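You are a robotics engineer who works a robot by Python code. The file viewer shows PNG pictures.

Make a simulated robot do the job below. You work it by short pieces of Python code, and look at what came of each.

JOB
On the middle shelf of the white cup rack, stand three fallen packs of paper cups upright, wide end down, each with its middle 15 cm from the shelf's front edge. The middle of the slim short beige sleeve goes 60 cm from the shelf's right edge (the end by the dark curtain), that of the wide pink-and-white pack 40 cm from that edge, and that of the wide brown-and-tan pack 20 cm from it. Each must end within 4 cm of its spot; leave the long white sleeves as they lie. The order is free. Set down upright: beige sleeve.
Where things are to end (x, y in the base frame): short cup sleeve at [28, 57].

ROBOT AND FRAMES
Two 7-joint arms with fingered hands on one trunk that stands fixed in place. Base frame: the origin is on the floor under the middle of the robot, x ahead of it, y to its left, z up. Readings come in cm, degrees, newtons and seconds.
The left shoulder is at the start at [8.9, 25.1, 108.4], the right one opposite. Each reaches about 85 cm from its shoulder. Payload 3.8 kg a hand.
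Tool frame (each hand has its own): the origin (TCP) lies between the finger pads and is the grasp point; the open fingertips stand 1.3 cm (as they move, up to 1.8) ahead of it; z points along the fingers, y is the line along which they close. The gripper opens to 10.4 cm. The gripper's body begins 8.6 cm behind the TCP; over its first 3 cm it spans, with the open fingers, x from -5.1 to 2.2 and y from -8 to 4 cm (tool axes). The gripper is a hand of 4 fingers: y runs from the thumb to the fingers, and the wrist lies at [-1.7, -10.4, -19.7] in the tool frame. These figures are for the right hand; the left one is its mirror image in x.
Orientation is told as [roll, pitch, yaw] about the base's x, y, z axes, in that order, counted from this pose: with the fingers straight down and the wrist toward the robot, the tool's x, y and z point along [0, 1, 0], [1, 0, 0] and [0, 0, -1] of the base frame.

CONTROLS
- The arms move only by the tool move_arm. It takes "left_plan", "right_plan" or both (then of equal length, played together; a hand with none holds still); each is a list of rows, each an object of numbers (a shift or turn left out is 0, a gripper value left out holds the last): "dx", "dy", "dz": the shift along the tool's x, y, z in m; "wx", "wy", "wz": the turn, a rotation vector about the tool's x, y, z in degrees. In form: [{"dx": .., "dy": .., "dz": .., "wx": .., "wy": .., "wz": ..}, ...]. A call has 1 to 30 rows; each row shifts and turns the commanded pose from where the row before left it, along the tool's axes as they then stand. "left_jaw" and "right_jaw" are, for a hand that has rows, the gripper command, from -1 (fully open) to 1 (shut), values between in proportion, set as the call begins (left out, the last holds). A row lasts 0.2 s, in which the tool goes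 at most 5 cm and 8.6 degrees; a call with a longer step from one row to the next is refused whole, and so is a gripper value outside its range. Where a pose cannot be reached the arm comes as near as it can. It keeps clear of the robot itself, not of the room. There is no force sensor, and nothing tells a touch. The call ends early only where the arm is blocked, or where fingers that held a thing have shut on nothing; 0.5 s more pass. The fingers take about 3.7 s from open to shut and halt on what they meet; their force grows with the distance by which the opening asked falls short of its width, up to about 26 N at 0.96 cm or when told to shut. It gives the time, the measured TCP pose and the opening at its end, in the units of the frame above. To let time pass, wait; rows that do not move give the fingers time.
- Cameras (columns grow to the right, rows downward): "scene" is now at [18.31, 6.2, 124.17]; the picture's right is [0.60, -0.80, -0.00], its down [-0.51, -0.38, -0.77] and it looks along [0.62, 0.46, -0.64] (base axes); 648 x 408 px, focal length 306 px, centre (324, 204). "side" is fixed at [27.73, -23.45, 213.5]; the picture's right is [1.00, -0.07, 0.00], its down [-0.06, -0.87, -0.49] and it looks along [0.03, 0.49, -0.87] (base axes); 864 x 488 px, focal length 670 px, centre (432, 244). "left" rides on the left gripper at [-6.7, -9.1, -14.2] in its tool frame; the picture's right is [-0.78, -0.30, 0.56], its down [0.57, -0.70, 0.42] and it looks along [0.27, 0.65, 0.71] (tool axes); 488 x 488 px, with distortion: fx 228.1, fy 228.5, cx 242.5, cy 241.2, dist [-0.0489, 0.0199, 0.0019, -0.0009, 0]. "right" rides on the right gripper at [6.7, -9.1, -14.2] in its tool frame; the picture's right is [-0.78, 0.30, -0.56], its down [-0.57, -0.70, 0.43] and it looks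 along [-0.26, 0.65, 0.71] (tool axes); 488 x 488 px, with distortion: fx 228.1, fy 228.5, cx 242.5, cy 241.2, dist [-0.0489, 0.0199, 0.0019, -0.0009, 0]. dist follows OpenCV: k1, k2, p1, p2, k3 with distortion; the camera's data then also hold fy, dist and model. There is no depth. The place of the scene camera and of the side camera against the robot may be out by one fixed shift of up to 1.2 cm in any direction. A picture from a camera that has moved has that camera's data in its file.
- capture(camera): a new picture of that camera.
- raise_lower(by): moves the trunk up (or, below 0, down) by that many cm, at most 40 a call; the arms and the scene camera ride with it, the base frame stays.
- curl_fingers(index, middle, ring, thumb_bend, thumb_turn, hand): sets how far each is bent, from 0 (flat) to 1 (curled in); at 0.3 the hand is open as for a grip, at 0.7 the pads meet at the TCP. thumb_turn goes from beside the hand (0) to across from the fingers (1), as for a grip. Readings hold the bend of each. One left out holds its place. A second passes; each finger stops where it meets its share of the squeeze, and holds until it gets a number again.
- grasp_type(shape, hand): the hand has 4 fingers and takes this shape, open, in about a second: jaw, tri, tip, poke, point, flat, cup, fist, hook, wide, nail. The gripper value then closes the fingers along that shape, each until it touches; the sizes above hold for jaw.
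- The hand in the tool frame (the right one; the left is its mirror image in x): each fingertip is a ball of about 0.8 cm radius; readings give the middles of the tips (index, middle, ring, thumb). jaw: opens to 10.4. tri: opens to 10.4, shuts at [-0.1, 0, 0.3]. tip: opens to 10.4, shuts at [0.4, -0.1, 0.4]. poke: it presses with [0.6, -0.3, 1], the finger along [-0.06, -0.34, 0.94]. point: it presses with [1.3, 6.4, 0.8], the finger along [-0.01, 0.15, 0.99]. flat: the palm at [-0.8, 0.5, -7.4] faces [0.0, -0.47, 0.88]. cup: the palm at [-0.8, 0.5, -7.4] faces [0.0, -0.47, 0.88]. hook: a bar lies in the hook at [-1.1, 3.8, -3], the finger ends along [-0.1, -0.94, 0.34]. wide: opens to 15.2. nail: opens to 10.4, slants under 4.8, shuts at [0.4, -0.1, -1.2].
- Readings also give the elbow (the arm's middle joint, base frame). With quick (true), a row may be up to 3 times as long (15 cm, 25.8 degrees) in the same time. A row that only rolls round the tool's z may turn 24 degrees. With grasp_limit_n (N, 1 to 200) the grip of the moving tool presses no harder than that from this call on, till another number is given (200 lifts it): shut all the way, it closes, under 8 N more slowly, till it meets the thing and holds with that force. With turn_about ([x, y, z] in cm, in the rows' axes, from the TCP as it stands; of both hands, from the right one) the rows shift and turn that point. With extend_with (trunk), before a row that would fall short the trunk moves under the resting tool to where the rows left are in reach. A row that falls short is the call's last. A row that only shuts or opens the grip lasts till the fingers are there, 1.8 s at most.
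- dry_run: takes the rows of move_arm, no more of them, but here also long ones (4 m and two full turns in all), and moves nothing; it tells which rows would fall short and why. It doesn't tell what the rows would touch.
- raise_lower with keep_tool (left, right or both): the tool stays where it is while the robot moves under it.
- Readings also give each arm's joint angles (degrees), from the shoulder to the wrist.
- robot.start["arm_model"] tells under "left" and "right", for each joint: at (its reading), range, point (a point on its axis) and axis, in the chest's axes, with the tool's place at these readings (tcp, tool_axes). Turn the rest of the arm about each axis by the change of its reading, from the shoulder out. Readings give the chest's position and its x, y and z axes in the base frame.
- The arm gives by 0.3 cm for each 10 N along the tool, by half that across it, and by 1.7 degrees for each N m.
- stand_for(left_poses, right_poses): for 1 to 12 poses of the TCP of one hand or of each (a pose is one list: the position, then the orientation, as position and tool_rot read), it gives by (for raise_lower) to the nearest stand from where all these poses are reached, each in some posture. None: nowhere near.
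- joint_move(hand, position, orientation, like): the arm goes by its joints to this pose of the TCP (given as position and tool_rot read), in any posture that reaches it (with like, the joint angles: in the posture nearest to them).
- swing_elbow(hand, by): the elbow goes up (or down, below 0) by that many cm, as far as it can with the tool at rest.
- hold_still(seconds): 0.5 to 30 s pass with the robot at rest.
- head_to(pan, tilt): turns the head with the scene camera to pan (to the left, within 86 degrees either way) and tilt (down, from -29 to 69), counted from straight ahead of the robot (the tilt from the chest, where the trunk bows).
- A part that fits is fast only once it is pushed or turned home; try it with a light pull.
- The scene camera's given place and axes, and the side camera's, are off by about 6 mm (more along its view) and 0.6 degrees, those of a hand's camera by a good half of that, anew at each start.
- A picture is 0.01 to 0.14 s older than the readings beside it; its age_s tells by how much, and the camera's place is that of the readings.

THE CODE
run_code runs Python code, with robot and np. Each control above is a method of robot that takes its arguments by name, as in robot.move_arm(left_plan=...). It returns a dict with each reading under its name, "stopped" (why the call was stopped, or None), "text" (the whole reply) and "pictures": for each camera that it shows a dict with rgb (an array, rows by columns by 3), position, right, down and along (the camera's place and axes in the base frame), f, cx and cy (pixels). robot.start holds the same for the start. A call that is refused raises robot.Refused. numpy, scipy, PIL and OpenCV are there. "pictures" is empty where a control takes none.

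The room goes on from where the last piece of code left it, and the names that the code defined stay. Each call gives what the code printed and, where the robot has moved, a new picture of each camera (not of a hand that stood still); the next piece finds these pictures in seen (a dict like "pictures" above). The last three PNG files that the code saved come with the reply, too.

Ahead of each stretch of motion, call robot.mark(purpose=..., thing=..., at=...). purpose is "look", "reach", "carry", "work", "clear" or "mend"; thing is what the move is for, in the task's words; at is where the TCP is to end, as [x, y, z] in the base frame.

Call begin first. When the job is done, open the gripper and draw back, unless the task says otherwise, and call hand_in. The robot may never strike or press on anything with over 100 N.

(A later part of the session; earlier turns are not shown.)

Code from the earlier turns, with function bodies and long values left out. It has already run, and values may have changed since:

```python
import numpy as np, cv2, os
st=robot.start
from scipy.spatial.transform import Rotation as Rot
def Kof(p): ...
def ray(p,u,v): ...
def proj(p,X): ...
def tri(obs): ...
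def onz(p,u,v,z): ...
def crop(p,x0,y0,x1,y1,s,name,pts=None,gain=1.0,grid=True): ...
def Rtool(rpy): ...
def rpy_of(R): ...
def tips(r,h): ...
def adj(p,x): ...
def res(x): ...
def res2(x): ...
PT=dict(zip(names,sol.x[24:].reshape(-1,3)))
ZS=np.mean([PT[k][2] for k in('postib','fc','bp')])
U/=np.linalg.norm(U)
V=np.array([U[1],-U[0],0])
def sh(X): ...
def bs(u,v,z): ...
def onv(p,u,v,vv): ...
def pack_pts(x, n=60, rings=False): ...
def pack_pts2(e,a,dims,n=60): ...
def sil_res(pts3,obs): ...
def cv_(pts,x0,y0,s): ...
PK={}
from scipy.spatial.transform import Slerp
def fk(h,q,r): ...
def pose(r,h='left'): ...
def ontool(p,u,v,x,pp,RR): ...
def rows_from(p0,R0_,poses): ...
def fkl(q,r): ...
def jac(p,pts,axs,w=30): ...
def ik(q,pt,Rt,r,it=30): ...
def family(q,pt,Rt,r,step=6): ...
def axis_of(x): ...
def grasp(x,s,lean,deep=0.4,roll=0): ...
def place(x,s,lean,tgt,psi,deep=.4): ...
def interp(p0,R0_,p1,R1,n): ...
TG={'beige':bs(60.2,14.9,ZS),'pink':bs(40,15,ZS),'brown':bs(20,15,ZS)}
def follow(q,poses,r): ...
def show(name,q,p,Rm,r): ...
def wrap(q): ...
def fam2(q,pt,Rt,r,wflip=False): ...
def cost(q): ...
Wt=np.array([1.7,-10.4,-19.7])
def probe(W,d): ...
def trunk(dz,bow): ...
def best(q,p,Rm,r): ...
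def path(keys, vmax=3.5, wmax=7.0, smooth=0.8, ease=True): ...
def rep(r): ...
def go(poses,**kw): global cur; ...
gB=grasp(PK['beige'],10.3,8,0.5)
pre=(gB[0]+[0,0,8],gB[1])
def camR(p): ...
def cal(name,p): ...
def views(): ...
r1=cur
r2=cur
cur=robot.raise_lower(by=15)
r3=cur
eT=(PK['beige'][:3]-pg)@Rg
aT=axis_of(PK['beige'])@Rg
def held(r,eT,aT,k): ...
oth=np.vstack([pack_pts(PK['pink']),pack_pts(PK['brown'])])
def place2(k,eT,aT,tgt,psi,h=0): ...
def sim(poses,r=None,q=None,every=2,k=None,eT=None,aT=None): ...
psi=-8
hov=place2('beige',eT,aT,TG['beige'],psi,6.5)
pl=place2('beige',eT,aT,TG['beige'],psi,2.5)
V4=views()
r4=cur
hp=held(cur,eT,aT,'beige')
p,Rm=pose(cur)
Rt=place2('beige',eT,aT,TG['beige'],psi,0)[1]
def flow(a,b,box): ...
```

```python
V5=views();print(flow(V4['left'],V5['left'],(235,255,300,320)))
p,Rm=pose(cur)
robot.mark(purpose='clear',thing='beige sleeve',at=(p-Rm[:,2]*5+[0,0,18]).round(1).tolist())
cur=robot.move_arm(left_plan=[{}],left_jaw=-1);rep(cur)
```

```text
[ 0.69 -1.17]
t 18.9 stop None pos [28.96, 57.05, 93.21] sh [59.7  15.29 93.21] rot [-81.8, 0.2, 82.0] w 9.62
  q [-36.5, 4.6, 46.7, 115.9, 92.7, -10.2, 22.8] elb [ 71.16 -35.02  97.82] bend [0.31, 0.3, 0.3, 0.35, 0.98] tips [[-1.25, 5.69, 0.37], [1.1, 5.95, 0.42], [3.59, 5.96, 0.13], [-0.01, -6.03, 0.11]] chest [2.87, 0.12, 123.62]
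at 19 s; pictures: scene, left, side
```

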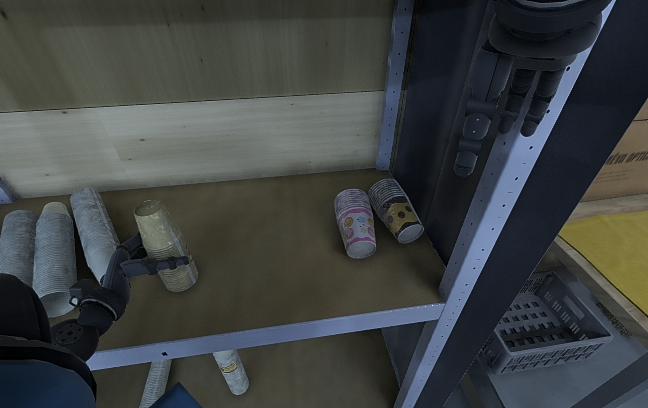

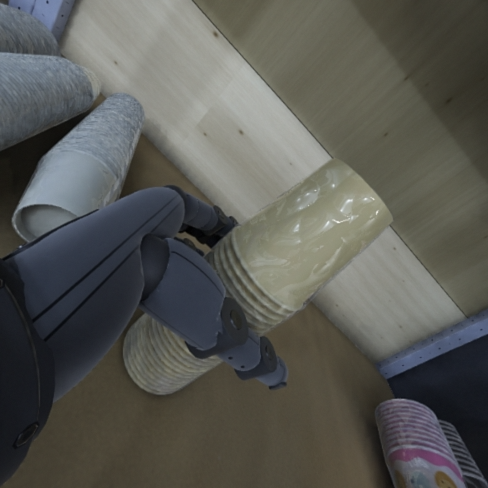

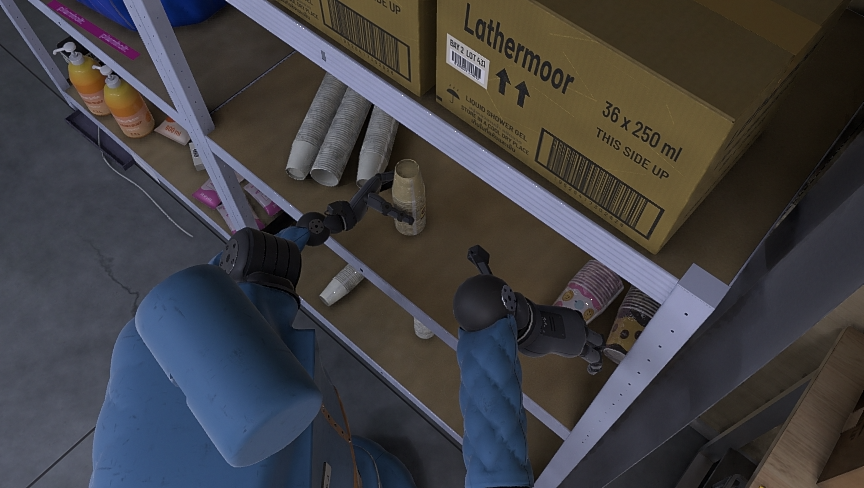

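```python
def seg(a,b,ra,rb,n=4): return [np.r_[np.array(a)*(1-t)+np.array(b)*t,ra*(1-t)+rb*t] for t in np.linspace(0,1,n)]
HS=seg((0,-2.2,-9.1),(0,-4,-5),1.5,1.25)+seg((0,-4,-5),(0,-5.3,-1.8),1.1,.95)+seg((0,-5.3,-1.8),(0,-6.05,.1),.9,.82)
for x,o in((-1.2,0),(1.1,1.4),(3.55,.8)):
    HS+=seg((x,3,-7.9),(x,4.7+o,-3.6),1.1,.95)+seg((x,4.7+o,-3.6),(x,5.55+o*.6,-1.3),.95,.85,3)+seg((x,5.55+o*.6,-1.3),(x,5.95,.3),.85,.8,3)+seg((x,3,-7.9),(x*.7+.6,-4.5,-12),1.4,1.7,6)
HS+=seg((1.7,-6,-13.8),(1.7,-10.4,-19.7),3.3,4.2)+seg((-6.7,-9.3,-14.8),(-2,-8,-16),2,1)
HS=np.array(HS)
def sdf_pack(X,e,a,dims):
    Lx,Lc,r1,r2=dims;d=X-e;s=d@a;rho=np.linalg.norm(d-np.outer(s,a),axis=1)
    dr=rho-np.interp(s,[0,Lc,Lx],[r1,r2,r2]);ds=np.maximum(-s,s-Lx)
    return np.where((dr<0)&(ds<0),np.maximum(dr,ds),np.hypot(np.maximum(dr,0),np.maximum(ds,0)))
def standing(k,xy): return (np.array([xy[0],xy[1],ZS+PK[k][5]]),np.array([0,0,-1.]),PK[k][5:9])
OB={'beige':standing('beige',(28.45,57.05)),'pink':(PK['pink'][:3],axis_of(PK['pink']),PK['pink'][5:9]),'brown':(PK['brown'][:3],axis_of(PK['brown']),PK['brown'][5:9]),
 'white':(bs(72.8,13.7,87),.49*U+.87*V,[40,9,3.1,4.4]),'post':(bs(2.25,1.5,150),np.array([0,0,-1.]),[150,1,2.8,2.8])}
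def body(q,p,Rm,r):
    pts=fkl(q,r)[2];H=np.c_[p+HS[:,:3]@Rm.T,HS[:,3]]
    A=np.array(seg(pts[1],pts[3],5.5,4.8,8)+seg(pts[3],pts[5],4.8,4,10));return H,A
def clear(B): return {k:float((sdf_pack(B[:,:3],*o)-B[:,3]).min()) for k,o in OB.items()}
def sim2(poses,r=None,q=None,every=2,verbose=True):
    r=r or cur;q=np.array(r['left_joint angles']) if q is None else q;mh={};ma={}
    for i,(p,Rm) in enumerate(poses):
        q,e=ik(q,p,Rm,r);pts=fkl(q,r)[2];H,A=body(q,p,Rm,r);ch,ca=clear(H),clear(A)
        ch['shelf']=float((H[:,2]-H[:,3]).min()-ZS);ch['umin']=float((sh(H[:,:3])[:,0]-H[:,3]).min());ch['top']=142-float((H[:,2]+H[:,3]).max())
        for k in ch:mh[k]=min(mh.get(k,99),ch[k])
        for k in ca:ma[k]=min(ma.get(k,99),ca[k])
        if verbose and(i%every==0 or i==len(poses)-1):
            print(i,q.round(0),'tcp',sh(p).round(0),'elb',sh(pts[3]).round(0),'wr',sh(pts[5]).round(0),'H',{k:round(v,1) for k,v in ch.items() if v<6},'A',{k:round(v,1) for k,v in ca.items() if v<8})
    print('min H',{k:round(v,1) for k,v in mh.items()},'A',{k:round(v,1) for k,v in ma.items()})
    return q
for s in(4,5,6):
  for roll in(-10,0,10):
    g=grasp(PK['pink'],s,8,.2,roll);H=np.c_[g[0]+HS[:,:3]@g[1].T,HS[:,3]];d=sdf_pack(H[:,:3],*OB['pink'])-H[:,3]
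    print(s,roll,'thumb %.2f fingers %.2f brown %.2f shelf %.2f'%(d[:12].min(),d[12:].min(),clear(H)['brown'],(H[:,2]-H[:,3]).min()-ZS),sh(g[0]+g[1]@Wt))
gP=grasp(PK['pink'],5,8,.2,0)
p,Rm=pose(cur);zh=Rm[:,2]*[1,1,0];zh/=np.linalg.norm(zh)
sl=Slerp([0,1],Rot.from_matrix([Rm,gP[1]]))
keys=[(p,Rm),(p-zh*3.5+[0,0,6],Rm),(p-zh*3.5+[0,0,16],sl(.1).as_matrix()),(bs(51,17,110),sl(.35).as_matrix()),(bs(36,18,106),sl(.65).as_matrix()),(gP[0]+[0,0,14],gP[1]),(gP[0]+[0,0,9],gP[1])]
ps=path(keys);sim2(ps,every=1)
print(robot.dry_run(left_plan=rows_from(*pose(cur),ps))['text'])
```

```text
4 -10 thumb 0.65 fingers 0.79 brown 1.53 shelf 1.94 [ 32.65  15.55 104.13]
4 0 thumb 0.65 fingers 0.79 brown 1.29 shelf 2.50 [ 29.44  15.12 106.22]
4 10 thumb 0.65 fingers 0.79 brown 1.12 shelf 1.49 [ 25.9   14.75 107.72]
5 -10 thumb 0.53 fingers 0.66 brown 1.21 shelf 2.05 [ 32.59  16.54 104.24]
5 0 thumb 0.53 fingers 0.66 brown 0.96 shelf 2.62 [ 29.38  16.12 106.33]
5 10 thumb 0.53 fingers 0.66 brown 0.79 shelf 1.60 [ 25.84  15.74 107.83]
6 -10 thumb 0.41 fingers 0.54 brown 0.89 shelf 2.16 [ 32.54  17.53 104.35]
6 0 thumb 0.41 fingers 0.54 brown 0.64 shelf 2.73 [ 29.32  17.11 106.44]
6 10 thumb 0.41 fingers 0.54 brown 0.47 shelf 1.71 [ 25.78  16.73 107.94]
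0 [-38.   6.  46. 116.  89.  -9.  28.] tcp [60. 15. 94.] elb [ 72. -35.  98.] wr [69. -5. 95.] H {'beige': 0.9, 'white': 2.6} A {}
1 [-41.   7.  48. 119.  83.  -9.  37.] tcp [61. 14. 96.] elb [ 73. -35. 100.] wr [70. -6. 97.] H {'beige': 1.4, 'white': 3.5} A {}
2 [-43.   6.  53. 124.  79. -13.  44.] tcp [62. 14. 99.] elb [ 74. -36. 100.] wr [ 72.  -6. 100.] H {'beige': 2.2, 'white': 5.6} A {}
3 [-46.   7.  57. 127.  80. -16.  46.] tcp [ 62.  13. 102.] elb [ 75. -36. 102.] wr [ 73.  -7. 103.] H {'beige': 2.9} A {}
4 [-49.  11.  61. 129.  83. -17.  46.] tcp [ 62.  13. 105.] elb [ 77. -36. 104.] wr [ 74.  -6. 106.] H {'beige': 3.3} A {}
5 [-52.  14.  65. 131.  87. -19.  43.] tcp [ 62.  13. 108.] elb [ 79. -34. 105.] wr [ 74.  -5. 109.] H {'beige': 3.8} A {}
6 [-52.  18.  66. 131.  90. -20.  38.] tcp [ 61.  14. 109.] elb [ 80. -33. 106.] wr [ 74.  -4. 111.] H {'beige': 4.2} A {}
7 [-51.  22.  66. 130.  91. -21.  33.] tcp [ 58.  15. 109.] elb [ 81. -31. 106.] wr [ 73.  -2. 111.] H {'beige': 4.7} A {}
8 [-50.  26.  64. 129.  91. -22.  28.] tcp [ 56.  15. 110.] elb [ 81. -28. 106.] wr [ 72.  -0. 112.] H {'beige': 5.0} A {}
9 [-49.  31.  63. 128.  91. -24.  25.] tcp [ 54.  16. 110.] elb [ 82. -26. 107.] wr [ 71.   1. 113.] H {'beige': 5.2} A {}
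10 [-48.  36.  62. 127.  91. -25.  21.] tcp [ 52.  17. 110.] elb [ 82. -23. 107.] wr [ 69.   3. 114.] H {'beige': 5.8} A {}
11 [-47.  40.  60. 126.  91. -26.  18.] tcp [ 50.  17. 110.] elb [ 82. -20. 108.] wr [ 68.   5. 114.] H {} A {}
12 [-46.  45.  58. 125.  90. -26.  15.] tcp [ 47.  17. 109.] elb [ 82. -18. 109.] wr [ 66.   6. 115.] H {} A {}
13 [-45.  50.  55. 124.  89. -27.  12.] tcp [ 45.  17. 108.] elb [ 82. -15. 110.] wr [ 64.   7. 115.] H {} A {}
14 [-44.  55.  52. 122.  87. -27.  10.] tcp [ 43.  18. 108.] elb [ 82. -13. 111.] wr [ 62.   9. 116.] H {} A {}
15 [-43.  61.  49. 121.  86. -27.   9.] tcp [ 40.  18. 107.] elb [ 81. -10. 113.] wr [ 59.  10. 116.] H {} A {}
16 [-42.  68.  46. 119.  85. -26.   8.] tcp [ 38.  18. 107.] elb [ 80.  -7. 115.] wr [ 57.  11. 117.] H {} A {}
17 [-41.  75.  42. 117.  85. -25.   7.] tcp [ 36.  18. 106.] elb [ 79.  -4. 118.] wr [ 54.  12. 118.] H {} A {}
18 [-41.  84.  38. 115.  85. -23.   6.] tcp [ 33.  18. 105.] elb [ 77.  -2. 121.] wr [ 51.  13. 118.] H {} A {}
19 [-42.  93.  35. 112.  87. -20.   4.] tcp [ 31.  18. 105.] elb [ 74.   1. 124.] wr [ 48.  14. 119.] H {} A {}
20 [-44. 102.  34. 109.  91. -18.   1.] tcp [ 29.  18. 104.] elb [ 71.   3. 127.] wr [ 45.  15. 119.] H {} A {}
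21 [-47. 110.  35. 106.  96. -17.  -4.] tcp [ 26.  18. 103.] elb [ 67.   4. 130.] wr [ 41.  15. 119.] H {} A {}
22 [-51. 117.  37. 102. 101. -18.  -9.] tcp [ 24.  19. 102.] elb [ 64.   5. 131.] wr [ 38.  16. 120.] H {} A {}
23 [-55. 123.  40.  97. 104. -21. -15.] tcp [ 22.  19. 102.] elb [ 60.   6. 132.] wr [ 34.  16. 120.] H {} A {}
24 [-58. 129.  42.  93. 107. -23. -19.] tcp [ 20.  19. 101.] elb [ 57.   7. 132.] wr [ 31.  16. 120.] H {} A {}
25 [-62. 132.  43.  90. 107. -23. -21.] tcp [19. 19. 99.] elb [ 55.   7. 131.] wr [ 30.  16. 118.] H {} A {}
26 [-65. 133.  42.  89. 106. -20. -21.] tcp [19. 19. 96.] elb [ 54.   7. 130.] wr [ 29.  16. 116.] H {'pink': 5.8} A {}
27 [-65. 133.  42.  89. 106. -20. -21.] tcp [19. 19. 96.] elb [ 54.   7. 130.] wr [ 29.  16. 115.] H {'pink': 5.3, 'brown': 5.9} A {}
min H {'beige': 0.9, 'pink': 5.3, 'brown': 5.9, 'white': 2.6, 'post': 15.4, 'shelf': 6.5, 'umin': 11.5, 'top': 17.7} A {'beige': 8.7, 'pink': 22.2, 'brown': 28.6, 'white': 15.3, 'post': 24.1}
every row is in reach
left fingertips at the last pose, as now bent (base frame): [[63.2, 25.5, 95.4], [65.1, 26.8, 95.9], [66.8, 28.3, 96.8], [56.3, 35.0, 95.9]]
at 22 s; pictures: scene, side
```

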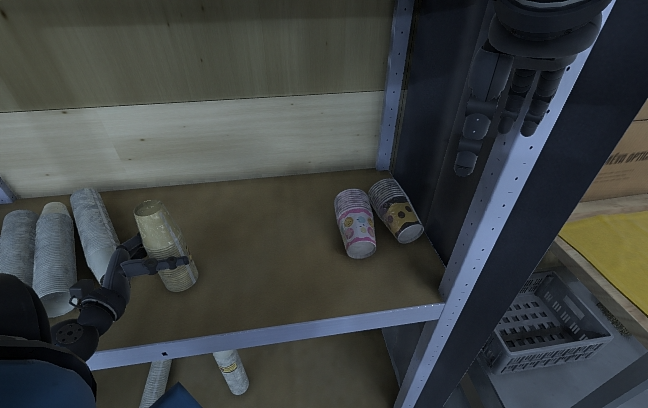

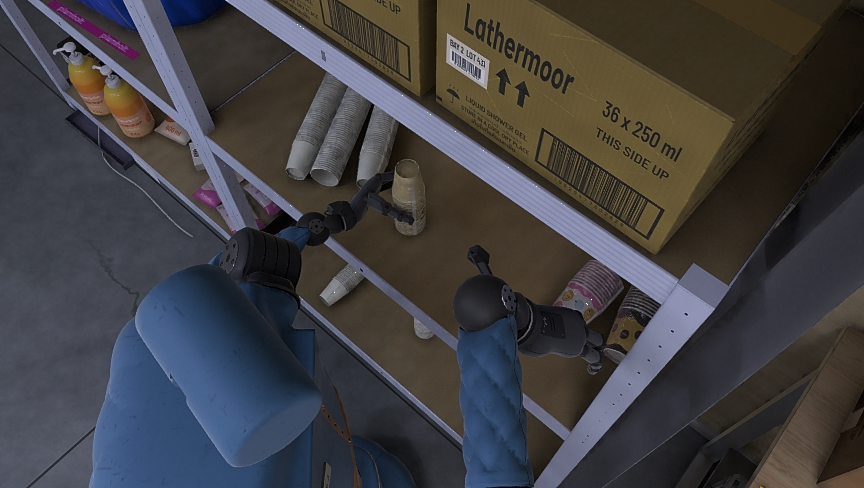

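```python
def off(r): return fkl(r['left_joint angles'],r)[0]-pose(r)[0]
print(off(st),off(r1),off(r2),off(r3),off(r4))
def pred(ra,keys): 
    o=off(ra);return follow(np.array(ra['left_joint angles']),[(p+o,Rm) for p,Rm in path(keys,1,2)],ra)[0]
print(pred(st,[pose(st),(pre[0]+[-1,0,4],gB[1]),pose(r1)]),r1['left_joint angles'])
print(pred(r1,[pose(r1),pose(r2)]),r2['left_joint angles'])
print(pred(r3,[pose(r3),hov,pose(r4)]),r4['left_joint angles'])
print(pred(r4,[pose(r4),pose(cur)]),cur['left_joint angles'])
for (a1,a2,f1,f2,f0) in [((50,11,109),(33,12,104),.1,.3,0),((50,9,109),(30,10,101),.05,.2,0),((50,12,109),(30,14,101),.15,.35,.05),((48,8,108),(28,10,99),.15,.45,.05)]:
    keys=[(p,Rm),(p-zh*3.5+[0,0,6],Rm),(p-zh*3.5+[0,0,16],sl(f0).as_matrix()),(bs(*a1),sl(f1).as_matrix()),(bs(*a2),sl(f2).as_matrix()),(gP[0]+[0,0,11],gP[1]),(gP[0]+[0,0,8],gP[1])]
    ps=path(keys);sim2(ps,every=4);print()
```

```text
[-0.55 -0.26  0.21] [-0.35 -0.36  0.21] [-0.24 -0.15  0.31] [-0.33 -0.23  0.27] [-0.33 -0.11  0.38]
[  0.69  85.17  24.11 114.13  71.53 -72.62  19.85] [2.4, 85.4, 22.2, 114.1, 71.4, -72.3, 20.1]
[ -1.88  81.02  14.55 114.14  62.16 -63.25  22.25] [-4.7, 82.4, 16.4, 113.9, 62.7, -61.7, 22.7]
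[-27.28  -3.67  57.59 121.48  76.14 -26.41  34.11] [-35.1, 2.4, 51.1, 121.2, 74.4, -16.0, 41.5]
[-37.47   5.54  46.17 116.23  90.02  -9.05  26.46] [-36.5, 4.6, 46.7, 115.9, 92.7, -10.2, 22.8]
0 [-38.   6.  46. 116.  89.  -9.  28.] tcp [60. 15. 94.] elb [ 72. -35.  98.] wr [69. -5. 95.] H {'beige': 0.9, 'white': 2.6} A {}
4 [-39.   4.  64. 133.  66. -27.  63.] tcp [ 62.  13. 105.] elb [ 73. -36.  99.] wr [ 72.  -7. 106.] H {'beige': 3.2} A {}
8 [-32.   4.  58. 146.  48. -37.  68.] tcp [ 53.  12. 109.] elb [ 70. -33.  97.] wr [ 65.  -7. 110.] H {'beige': 2.2} A {}
12 [-21.  10.  35. 143.  32. -39.  55.] tcp [ 39.  12. 106.] elb [ 67. -27.  94.] wr [ 55.  -4. 108.] H {} A {}
16 [-12.  27.  20. 133.  32. -39.  44.] tcp [ 31.  13. 103.] elb [ 69. -17.  96.] wr [ 49.   1. 108.] H {} A {}
20 [ -2.  52.   6. 122.  46. -38.  31.] tcp [ 27.  15. 102.] elb [ 72.  -6. 104.] wr [ 46.   7. 111.] H {} A {'beige': 7.5}
24 [ 27.  60. -21. 109.  62. -45.   5.] tcp [ 23.  17. 100.] elb [ 67.   1. 109.] wr [ 40.  13. 114.] H {} A {'beige': 5.9}
28 [ 50.  49. -37.  93.  65. -64. -21.] tcp [20. 18. 98.] elb [ 58.   4. 110.] wr [ 32.  16. 117.] H {} A {'beige': 5.4}
31 [ 51.  46. -41.  88.  63. -64. -27.] tcp [19. 19. 95.] elb [ 56.   4. 109.] wr [ 29.  16. 114.] H {'pink': 4.5, 'brown': 5.1} A {'beige': 5.6}
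min H {'beige': 0.9, 'pink': 4.5, 'brown': 5.1, 'white': 2.6, 'post': 15.4, 'shelf': 6.5, 'umin': 11.5, 'top': 20.9} A {'beige': 5.4, 'pink': 21.3, 'brown': 27.8, 'white': 15.3, 'post': 24.1}

0 [-38.   6.  46. 116.  89.  -9.  28.] tcp [60. 15. 94.] elb [ 72. -35.  98.] wr [69. -5. 95.] H {'beige': 0.9, 'white': 2.6} A {}
4 [-39.   4.  64. 133.  66. -27.  63.] tcp [ 62.  13. 105.] elb [ 73. -36.  99.] wr [ 72.  -7. 107.] H {'beige': 3.2} A {}
8 [-30.  -2.  58. 150.  44. -40.  71.] tcp [ 53.  10. 109.] elb [ 67. -36.  96.] wr [ 63. -10. 110.] H {'beige': 1.6} A {}
12 [-20.  -8.  32. 146.  24. -38.  57.] tcp [ 40.  10. 105.] elb [ 60. -34.  93.] wr [ 53.  -8. 106.] H {} A {}
16 [-12.  -2.  18. 134.  16. -35.  46.] tcp [ 29.  11. 101.] elb [ 59. -29.  92.] wr [ 45.  -5. 103.] H {} A {}
20 [ -6.  25.  12. 127.  28. -39.  38.] tcp [ 27.  13. 100.] elb [ 66. -16.  95.] wr [ 45.   2. 106.] H {} A {}
24 [  7.  48.  -3. 117.  45. -41.  24.] tcp [24. 15. 99.] elb [ 68.  -5. 102.] wr [ 42.   8. 110.] H {} A {'beige': 7.4}
28 [ 33.  54. -24. 104.  61. -51.  -2.] tcp [21. 17. 99.] elb [ 64.   2. 107.] wr [ 37.  13. 114.] H {} A {'beige': 5.2}
32 [ 51.  46. -37.  90.  63. -66. -26.] tcp [19. 19. 97.] elb [ 56.   4. 109.] wr [ 30.  16. 116.] H {} A {'beige': 5.6}
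34 [ 50.  45. -39.  88.  62. -65. -28.] tcp [19. 19. 95.] elb [ 56.   4. 109.] wr [ 29.  16. 114.] H {'pink': 4.5, 'brown': 5.1} A {'beige': 5.6}
min H {'beige': 0.9, 'pink': 4.5, 'brown': 5.1, 'white': 2.6, 'post': 15.4, 'shelf': 6.5, 'umin': 11.5, 'top': 21.1} A {'beige': 5.2, 'pink': 21.3, 'brown': 27.8, 'white': 15.3, 'post': 24.1}

0 [-38.   6.  46. 116.  89.  -9.  28.] tcp [60. 15. 94.] elb [ 72. -35.  98.] wr [69. -5. 95.] H {'beige': 0.9, 'white': 2.6} A {}
4 [-44.   7.  63. 131.  73. -22.  55.] tcp [ 62.  13. 105.] elb [ 75. -36. 101.] wr [ 73.  -7. 106.] H {'beige': 3.3} A {}
8 [-36.  11.  58. 142.  54. -32.  62.] tcp [ 53.  12. 109.] elb [ 74. -32.  99.] wr [ 66.  -6. 110.] H {'beige': 3.0} A {}
12 [-23.  16.  35. 138.  36. -35.  53.] tcp [ 40.  13. 105.] elb [ 70. -25.  95.] wr [ 56.  -2. 108.] H {} A {}
16 [ -9.  26.  16. 127.  30. -36.  43.] tcp [ 29.  14. 101.] elb [ 68. -17.  95.] wr [ 48.   3. 106.] H {} A {}
20 [  2.  51.   1. 118.  44. -35.  30.] tcp [ 26.  16. 100.] elb [ 70.  -5. 103.] wr [ 45.   8. 110.] H {} A {'beige': 6.8}
24 [ 29.  59. -24. 106.  62. -44.   4.] tcp [23. 17. 99.] elb [ 66.   1. 109.] wr [ 39.  13. 114.] H {} A {'beige': 5.5}
28 [ 50.  49. -38.  93.  65. -63. -21.] tcp [20. 18. 98.] elb [ 58.   4. 110.] wr [ 31.  16. 117.] H {} A {'beige': 5.5}
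31 [ 52.  46. -41.  88.  64. -63. -27.] tcp [19. 19. 95.] elb [ 56.   4. 109.] wr [ 29.  16. 114.] H {'pink': 4.5, 'brown': 5.1} A {'beige': 5.6}
min H {'beige': 0.9, 'pink': 4.5, 'brown': 5.1, 'white': 2.6, 'post': 15.4, 'shelf': 6.5, 'umin': 11.5, 'top': 21.1} A {'beige': 5.4, 'pink': 21.3, 'brown': 27.8, 'white': 15.3, 'post': 24.1}

0 [-38.   6.  46. 116.  89.  -9.  28.] tcp [60. 15. 94.] elb [ 72. -35.  98.] wr [69. -5. 95.] H {'beige': 0.9, 'white': 2.6} A {}
4 [-44.   7.  63. 131.  73. -22.  55.] tcp [ 62.  13. 105.] elb [ 75. -36. 101.] wr [ 73.  -7. 106.] H {'beige': 3.3} A {}
8 [-39.   5.  58. 145.  57. -30.  60.] tcp [ 53.  10. 108.] elb [ 73. -36.  99.] wr [ 66.  -8. 110.] H {'beige': 1.8} A {}
12 [-30.  10.  36. 145.  39. -34.  47.] tcp [ 41.   9. 105.] elb [ 70. -30.  96.] wr [ 57.  -6. 107.] H {} A {}
16 [-13.  25.  15. 132.  31. -38.  35.] tcp [29. 10. 99.] elb [ 68. -19.  95.] wr [ 48.  -0. 106.] H {} A {}
20 [  3.  47.  -0. 120.  44. -41.  23.] tcp [25. 13. 99.] elb [ 69.  -6. 102.] wr [ 43.   7. 110.] H {} A {}
24 [ 31.  54. -23. 106.  60. -52.  -2.] tcp [22. 16. 98.] elb [ 64.   1. 107.] wr [ 37.  12. 114.] H {} A {'beige': 5.4}
28 [ 50.  46. -37.  90.  63. -67. -26.] tcp [19. 19. 97.] elb [ 56.   4. 109.] wr [ 30.  16. 116.] H {} A {'beige': 5.5}
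30 [ 50.  45. -38.  88.  62. -65. -28.] tcp [19. 19. 95.] elb [ 56.   4. 108.] wr [ 29.  16. 114.] H {'pink': 4.5, 'brown': 5.1} A {'beige': 5.6}
min H {'beige': 0.9, 'pink': 4.5, 'brown': 5.1, 'white': 2.6, 'post': 15.4, 'shelf': 6.5, 'umin': 11.5, 'top': 21.2} A {'beige': 5.2, 'pink': 21.3, 'brown': 27.8, 'white': 15.3, 'post': 24.1}
at 22 s; pictures: none, as the robot has not moved
```

```python
gP=grasp(PK['pink'],4.7,8,.3,-5)
sl=Slerp([0,1],Rot.from_matrix([Rm,gP[1]]))
keys=[(p,Rm),(p-zh*3+[0,0,6],Rm),(p-zh*2.5+[0,0,17],sl(.05).as_matrix()),(bs(51,14,110),sl(.15).as_matrix()),(bs(30,15,102),sl(.38).as_matrix()),(gP[0]+[0,0,11],gP[1]),(gP[0]+[0,0,7.5],gP[1])]
ps=path(keys);qe=sim2(ps,every=3)
def worst(ps,q,r,idx):
    for i,(pp,RR) in enumerate(ps):
        q,e=ik(q,pp,RR,r)
        if i in idx:
            f=fam2(q,pp,RR,r);cs=[clear(body(x[0],pp,RR,r)[1]) for x in f]
            print(i,{k:round(min(c[k] for c in cs),1) for k in cs[0]})
worst(ps+[gP],np.array(cur['left_joint angles']),cur,[10,14,18,22,26,len(ps)-1,len(ps)])
print(len(ps),robot.dry_run(left_plan=rows_from(*pose(cur),keys[1:]+[gP]))['text'])
```

```text
0 [-38.   6.  46. 116.  89.  -9.  28.] tcp [60. 15. 94.] elb [ 72. -35.  98.] wr [69. -5. 95.] H {'beige': 0.9, 'white': 2.6} A {}
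3 [-41.   5.  59. 128.  72. -20.  53.] tcp [ 62.  14. 102.] elb [ 73. -36. 100.] wr [ 72.  -6. 103.] H {'beige': 2.6} A {}
6 [-39.  11.  66. 137.  64. -31.  63.] tcp [ 59.  14. 110.] elb [ 75. -33. 100.] wr [ 71.  -5. 111.] H {'beige': 3.5} A {}
9 [-30.  16.  53. 140.  49. -34.  60.] tcp [ 49.  14. 109.] elb [ 73. -28.  97.] wr [ 63.  -3. 111.] H {'beige': 4.0} A {}
12 [-21.  20.  35. 136.  38. -33.  52.] tcp [ 39.  15. 106.] elb [ 71. -23.  96.] wr [ 56.  -0. 108.] H {} A {}
15 [-11.  27.  18. 127.  31. -33.  44.] tcp [ 30.  15. 102.] elb [ 68. -17.  96.] wr [ 49.   3. 106.] H {} A {}
18 [ -4.  46.   7. 120.  40. -31.  36.] tcp [ 27.  16. 101.] elb [ 71.  -8. 101.] wr [ 47.   7. 108.] H {} A {'beige': 7.5}
21 [ 12.  61. -12. 113.  53. -30.  22.] tcp [ 25.  17. 100.] elb [ 70.  -1. 108.] wr [ 43.  11. 111.] H {} A {'beige': 5.6}
24 [ 34.  61. -31. 104.  67. -40.  -3.] tcp [22. 17. 99.] elb [ 66.   2. 110.] wr [ 39.  14. 113.] H {} A {'beige': 5.6}
27 [ 49.  53. -40.  94.  69. -55. -22.] tcp [20. 18. 98.] elb [ 60.   4. 110.] wr [ 33.  16. 116.] H {} A {'beige': 5.6}
30 [ 49.  49. -43.  90.  67. -55. -28.] tcp [19. 18. 94.] elb [ 58.   4. 109.] wr [ 31.  16. 113.] H {'pink': 3.9, 'brown': 5.1} A {'beige': 5.4}
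min H {'beige': 0.9, 'pink': 3.9, 'brown': 5.1, 'white': 2.6, 'post': 15.2, 'shelf': 6.6, 'umin': 11.7, 'top': 21.7} A {'beige': 5.4, 'pink': 20.6, 'brown': 27.7, 'white': 15.3, 'post': 25.5}
10 {'beige': 11.8, 'pink': 25.5, 'brown': 34.1, 'white': 23.8, 'post': 24.3}
14 {'beige': 9.1, 'pink': 29.6, 'brown': 38.3, 'white': 21.4, 'post': 18.6}
18 {'beige': 6.6, 'pink': 26.2, 'brown': 37.1, 'white': 18.8, 'post': 18.4}
22 {'beige': 5.2, 'pink': 23.6, 'brown': 33.7, 'white': 17.0, 'post': 18.4}
26 {'beige': 5.1, 'pink': 21.7, 'brown': 31.2, 'white': 18.6, 'post': 18.5}
30 {'beige': 5.3, 'pink': 19.3, 'brown': 27.7, 'white': 20.2, 'post': 17.9}
31 {'beige': 4.9, 'pink': 14.1, 'brown': 22.9, 'white': 19.6, 'post': 18.0}
31 every row is in reach
left fingertips at the last pose, as now bent (base frame): [[63.1, 25.3, 86.8], [64.9, 26.6, 87.3], [66.6, 28.1, 88.2], [56.2, 34.8, 86.2]]
at 24 s; pictures: scene, side
```

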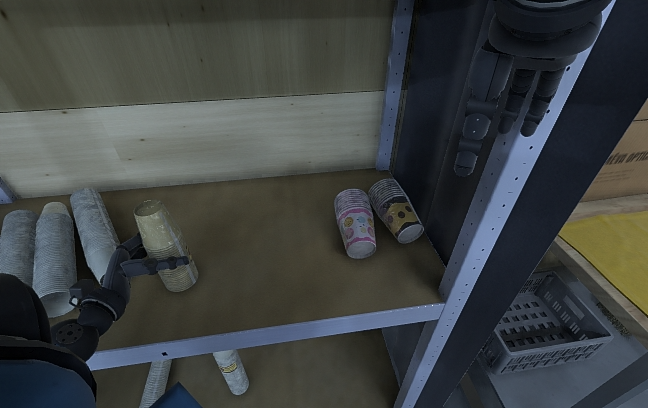

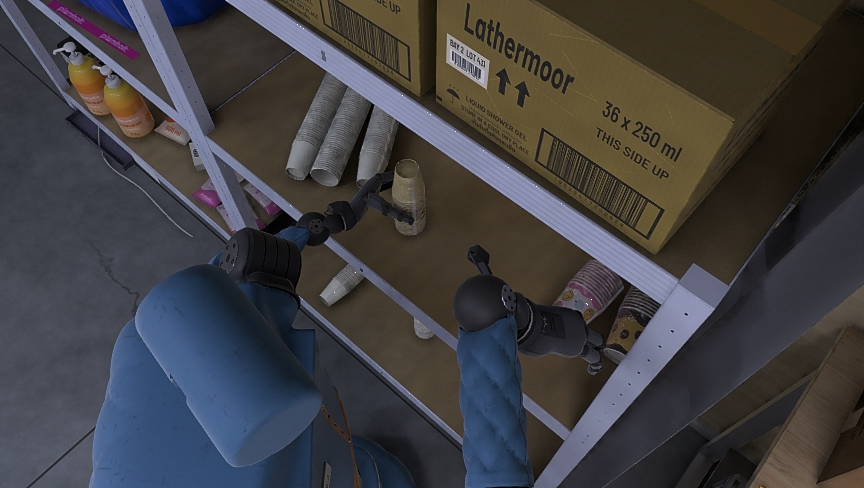

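```python
ps=path(keys,wmax=7.5);print(len(ps))
d=robot.dry_run(left_plan=rows_from(*pose(cur),ps));print(d['text'])
if 'every row' in d['text']:
    robot.mark(purpose='reach',thing='pink-and-white pack',at=gP[0].round(1).tolist())
    go(ps)
```

```text
30
every row is in reach
left fingertips at the last pose, as now bent (base frame): [[63.0, 25.3, 94.3], [64.9, 26.6, 94.8], [66.5, 28.1, 95.7], [56.2, 34.8, 93.7]]
t 32.6 stop None pos [60.15, 30.43, 94.55] sh [18.82 18.5  94.55] rot [14.8, -5.3, -48.9] w 9.62
  q [47.5, 49.3, -40.1, 91.9, 65.9, -56.4, -27.2] elb [ 58.73   3.95 108.85] bend [0.31, 0.3, 0.3, 0.35, 0.98] tips [[-1.25, 5.69, 0.37], [1.1, 5.95, 0.42], [3.59, 5.96, 0.13], [-0.01, -6.03, 0.11]] chest [2.86, 0.23, 123.61]
at 33 s; pictures: scene, left, side
```

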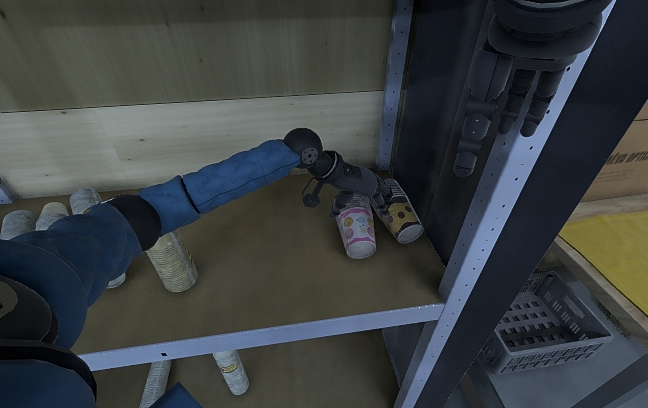

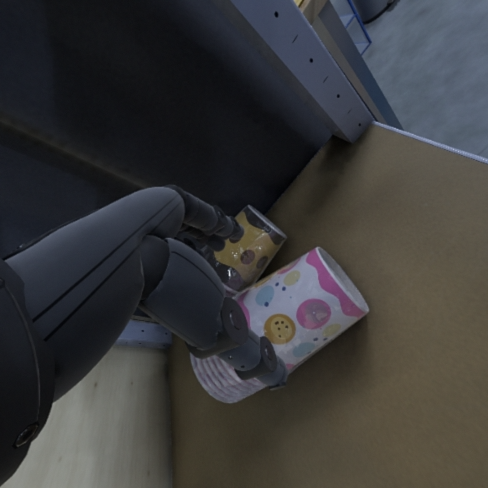

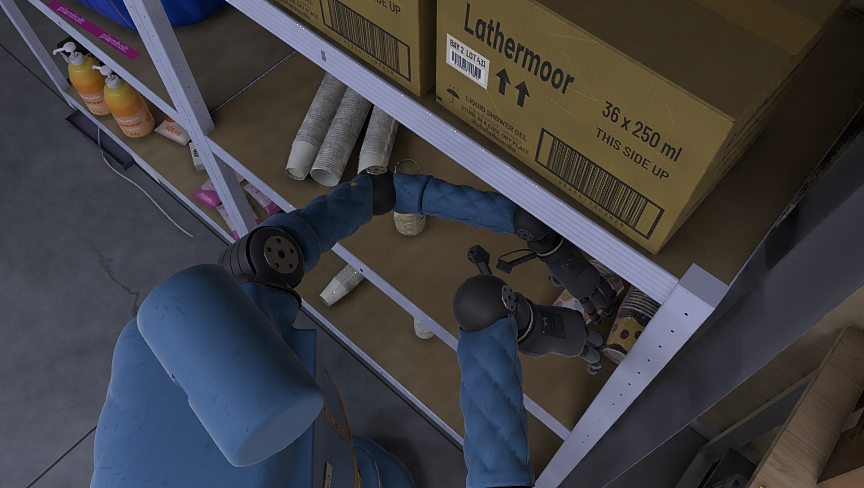

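```python
V6=views();r6=cur
crop(V6['left'],170,180,400,420,4,'a.png',gain=1.4,pts=np.vstack([oth,tips(cur,'left')]),grid=False)
crop(V6['scene'],270,120,450,280,6,'b.png',gain=1.8,pts=np.vstack([oth,tips(cur,'left')]),grid=False)
for n,uv in(('smile',(279,329)),('pinkdot',(313.5,314)),('yel',(291.5,279))):
    print(n,proj(V6['left'],PT[n]),uv)
print(proj(V6['left'],[PT['postib'],PT['fc']]))
```

```text
smile [[278.39 329.67]] (279, 329)
pinkdot [[311.47 314.29]] (313.5, 314)
yel [[290.82 279.41]] (291.5, 279)
[[352.43 144.07]
 [370.38 124.09]]
at 33 s; pictures: a.png, b.png
```

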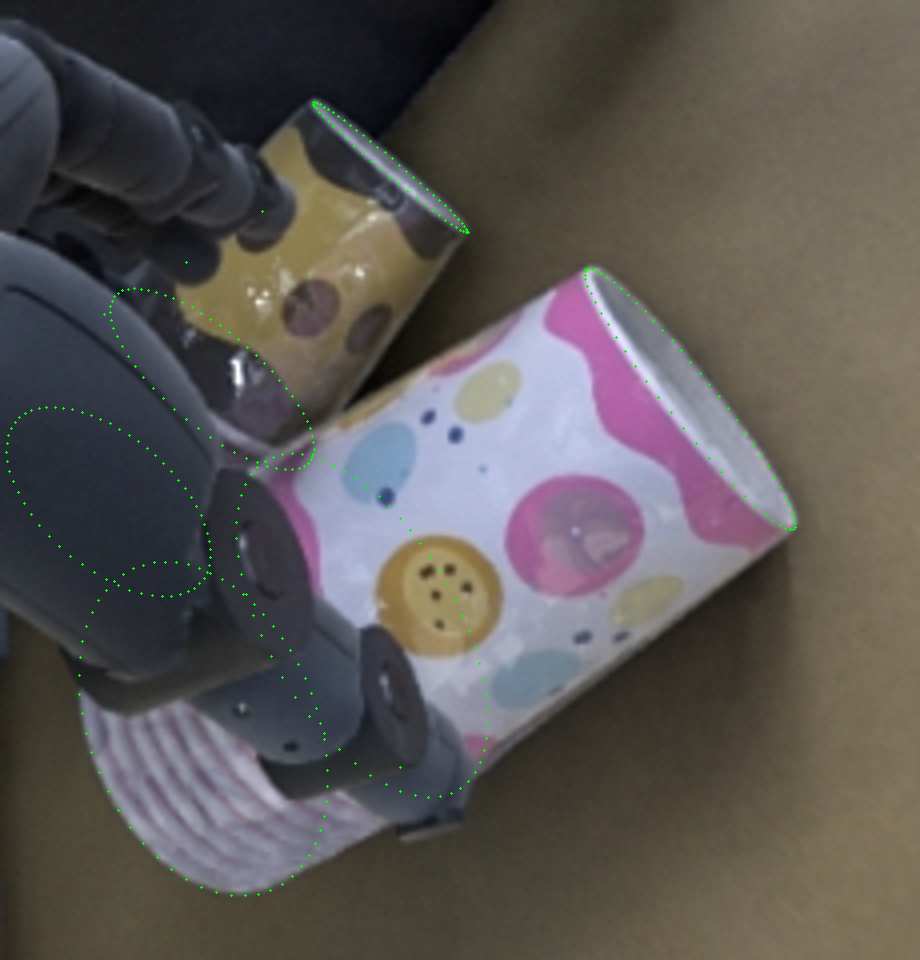

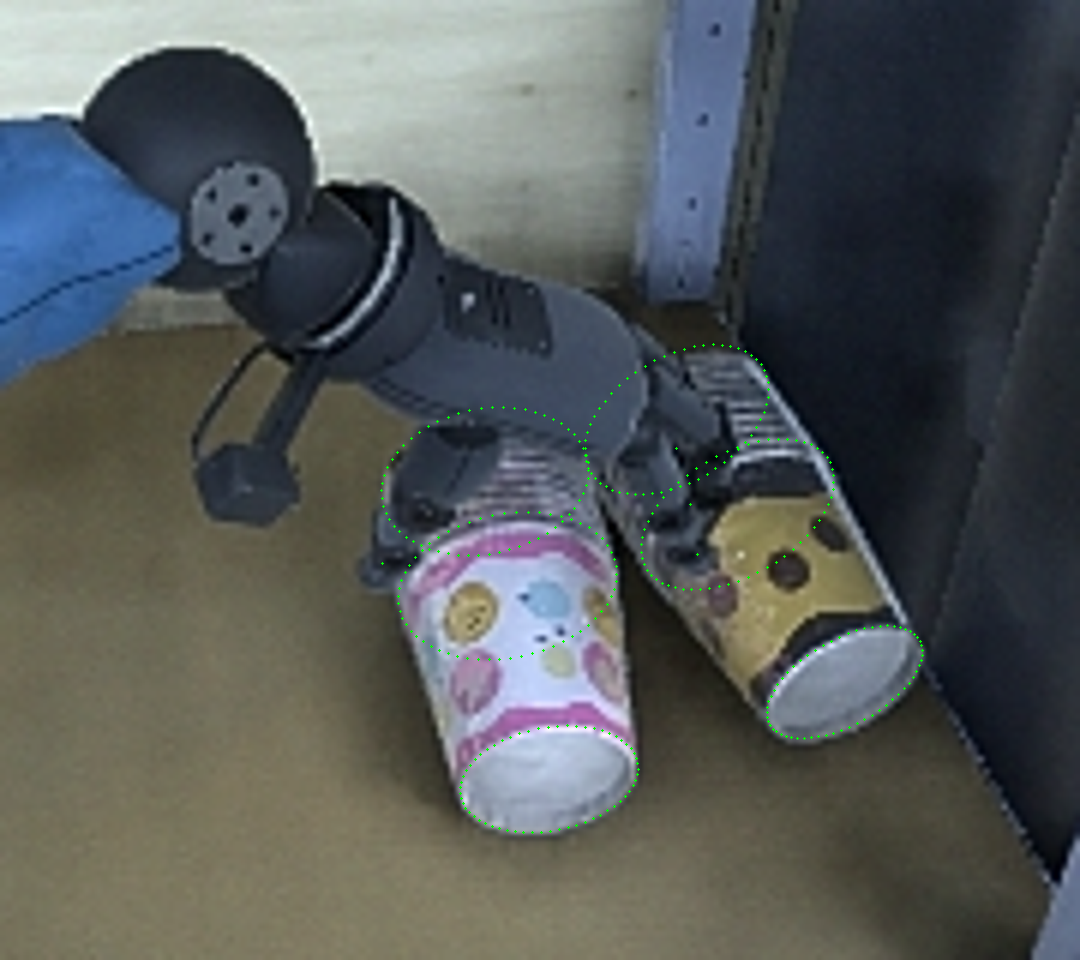

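```python
go(path([pose(cur),gP],vmax=2.0),left_jaw=-1)
if not cur['stopped']:
    cur=robot.move_arm(left_plan=[{}],left_jaw=1,grasp_limit_n=15);rep(cur)
```

```text
t 36.5 stop None pos [60.11, 30.23, 86.48] sh [18.71 18.33 86.48] rot [14.5, -4.9, -48.8] w 9.62
  q [42.0, 45.7, -42.0, 84.8, 64.1, -48.1, -32.5] elb [ 58.01   2.57 106.31] bend [0.31, 0.3, 0.3, 0.35, 0.98] tips [[-1.25, 5.69, 0.37], [1.1, 5.95, 0.42], [3.59, 5.96, 0.13], [-0.01, -6.03, 0.11]] chest [2.86, 0.23, 123.61]
t 38.9 stop None pos [60.11, 30.23, 86.49] sh [18.71 18.33 86.49] rot [14.5, -4.9, -48.8] w 8.38
  q [42.0, 45.7, -42.0, 84.8, 64.1, -48.2, -32.5] elb [ 58.08   2.53 106.29] bend [0.37, 0.41, 0.38, 0.39, 0.99] tips [[-1.19, 4.66, 0.64], [1.11, 4.54, 0.39], [3.47, 5.0, 0.04], [-0.04, -4.57, 0.36]] chest [2.87, 0.23, 123.61]
at 39 s; pictures: scene, left, side
```

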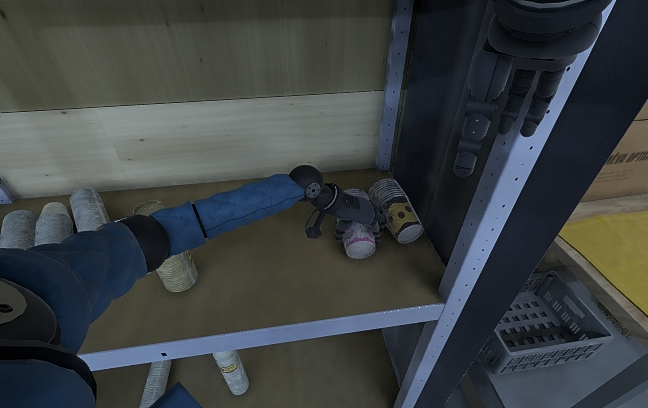

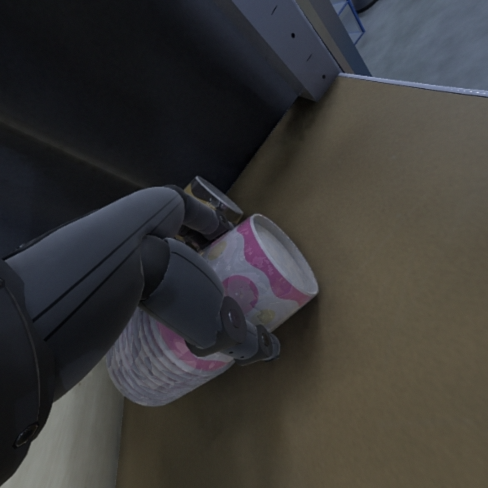

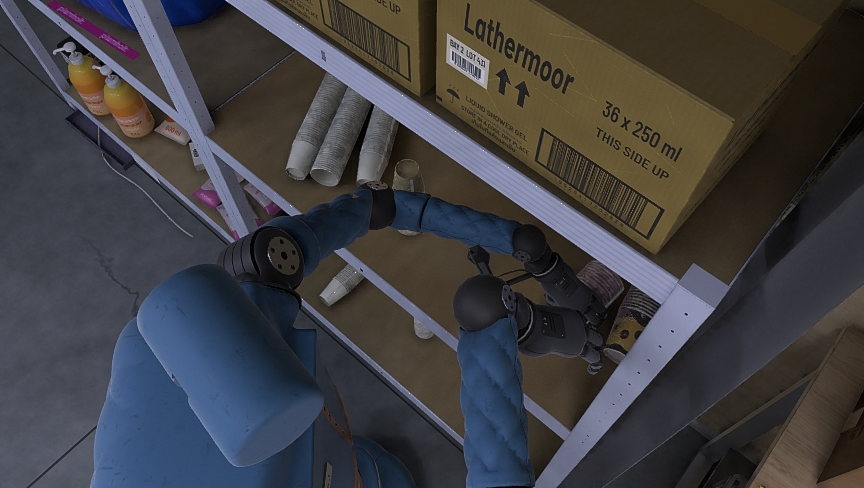

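```python
V7=views();r7=cur
pg,Rg=pose(cur);eT=(PK['pink'][:3]-pg)@Rg;aT=axis_of(PK['pink'])@Rg;print(eT,aT)
crop(V7['left'],90,170,340,420,4,'a.png',gain=1.4,pts=oth,grid=False)
del OB['pink']
robot.mark(purpose='carry',thing='pink-and-white pack',at=place2('pink',eT,aT,TG['pink'],-30,0)[0].round(1).tolist())
go(path([pose(cur),(pg+[0,0,6]+U*1.0,Rg)],vmax=2.0))
```

```text
[-4.47 -0.08 -1.14] [0.99 0.   0.14]
t 40.6 stop None pos [59.4, 31.1, 92.33] sh [19.83 18.44 92.33] rot [14.4, -4.9, -48.8] w 8.24
  q [44.8, 50.0, -39.7, 91.7, 66.0, -54.5, -28.4] elb [ 59.36   2.99 108.18] bend [0.37, 0.41, 0.38, 0.39, 0.99] tips [[-1.19, 4.66, 0.64], [1.11, 4.54, 0.39], [3.35, 4.98, 0.04], [-0.04, -4.57, 0.36]] chest [2.87, 0.24, 123.61]
at 41 s; pictures: scene, left, side, a.png
```

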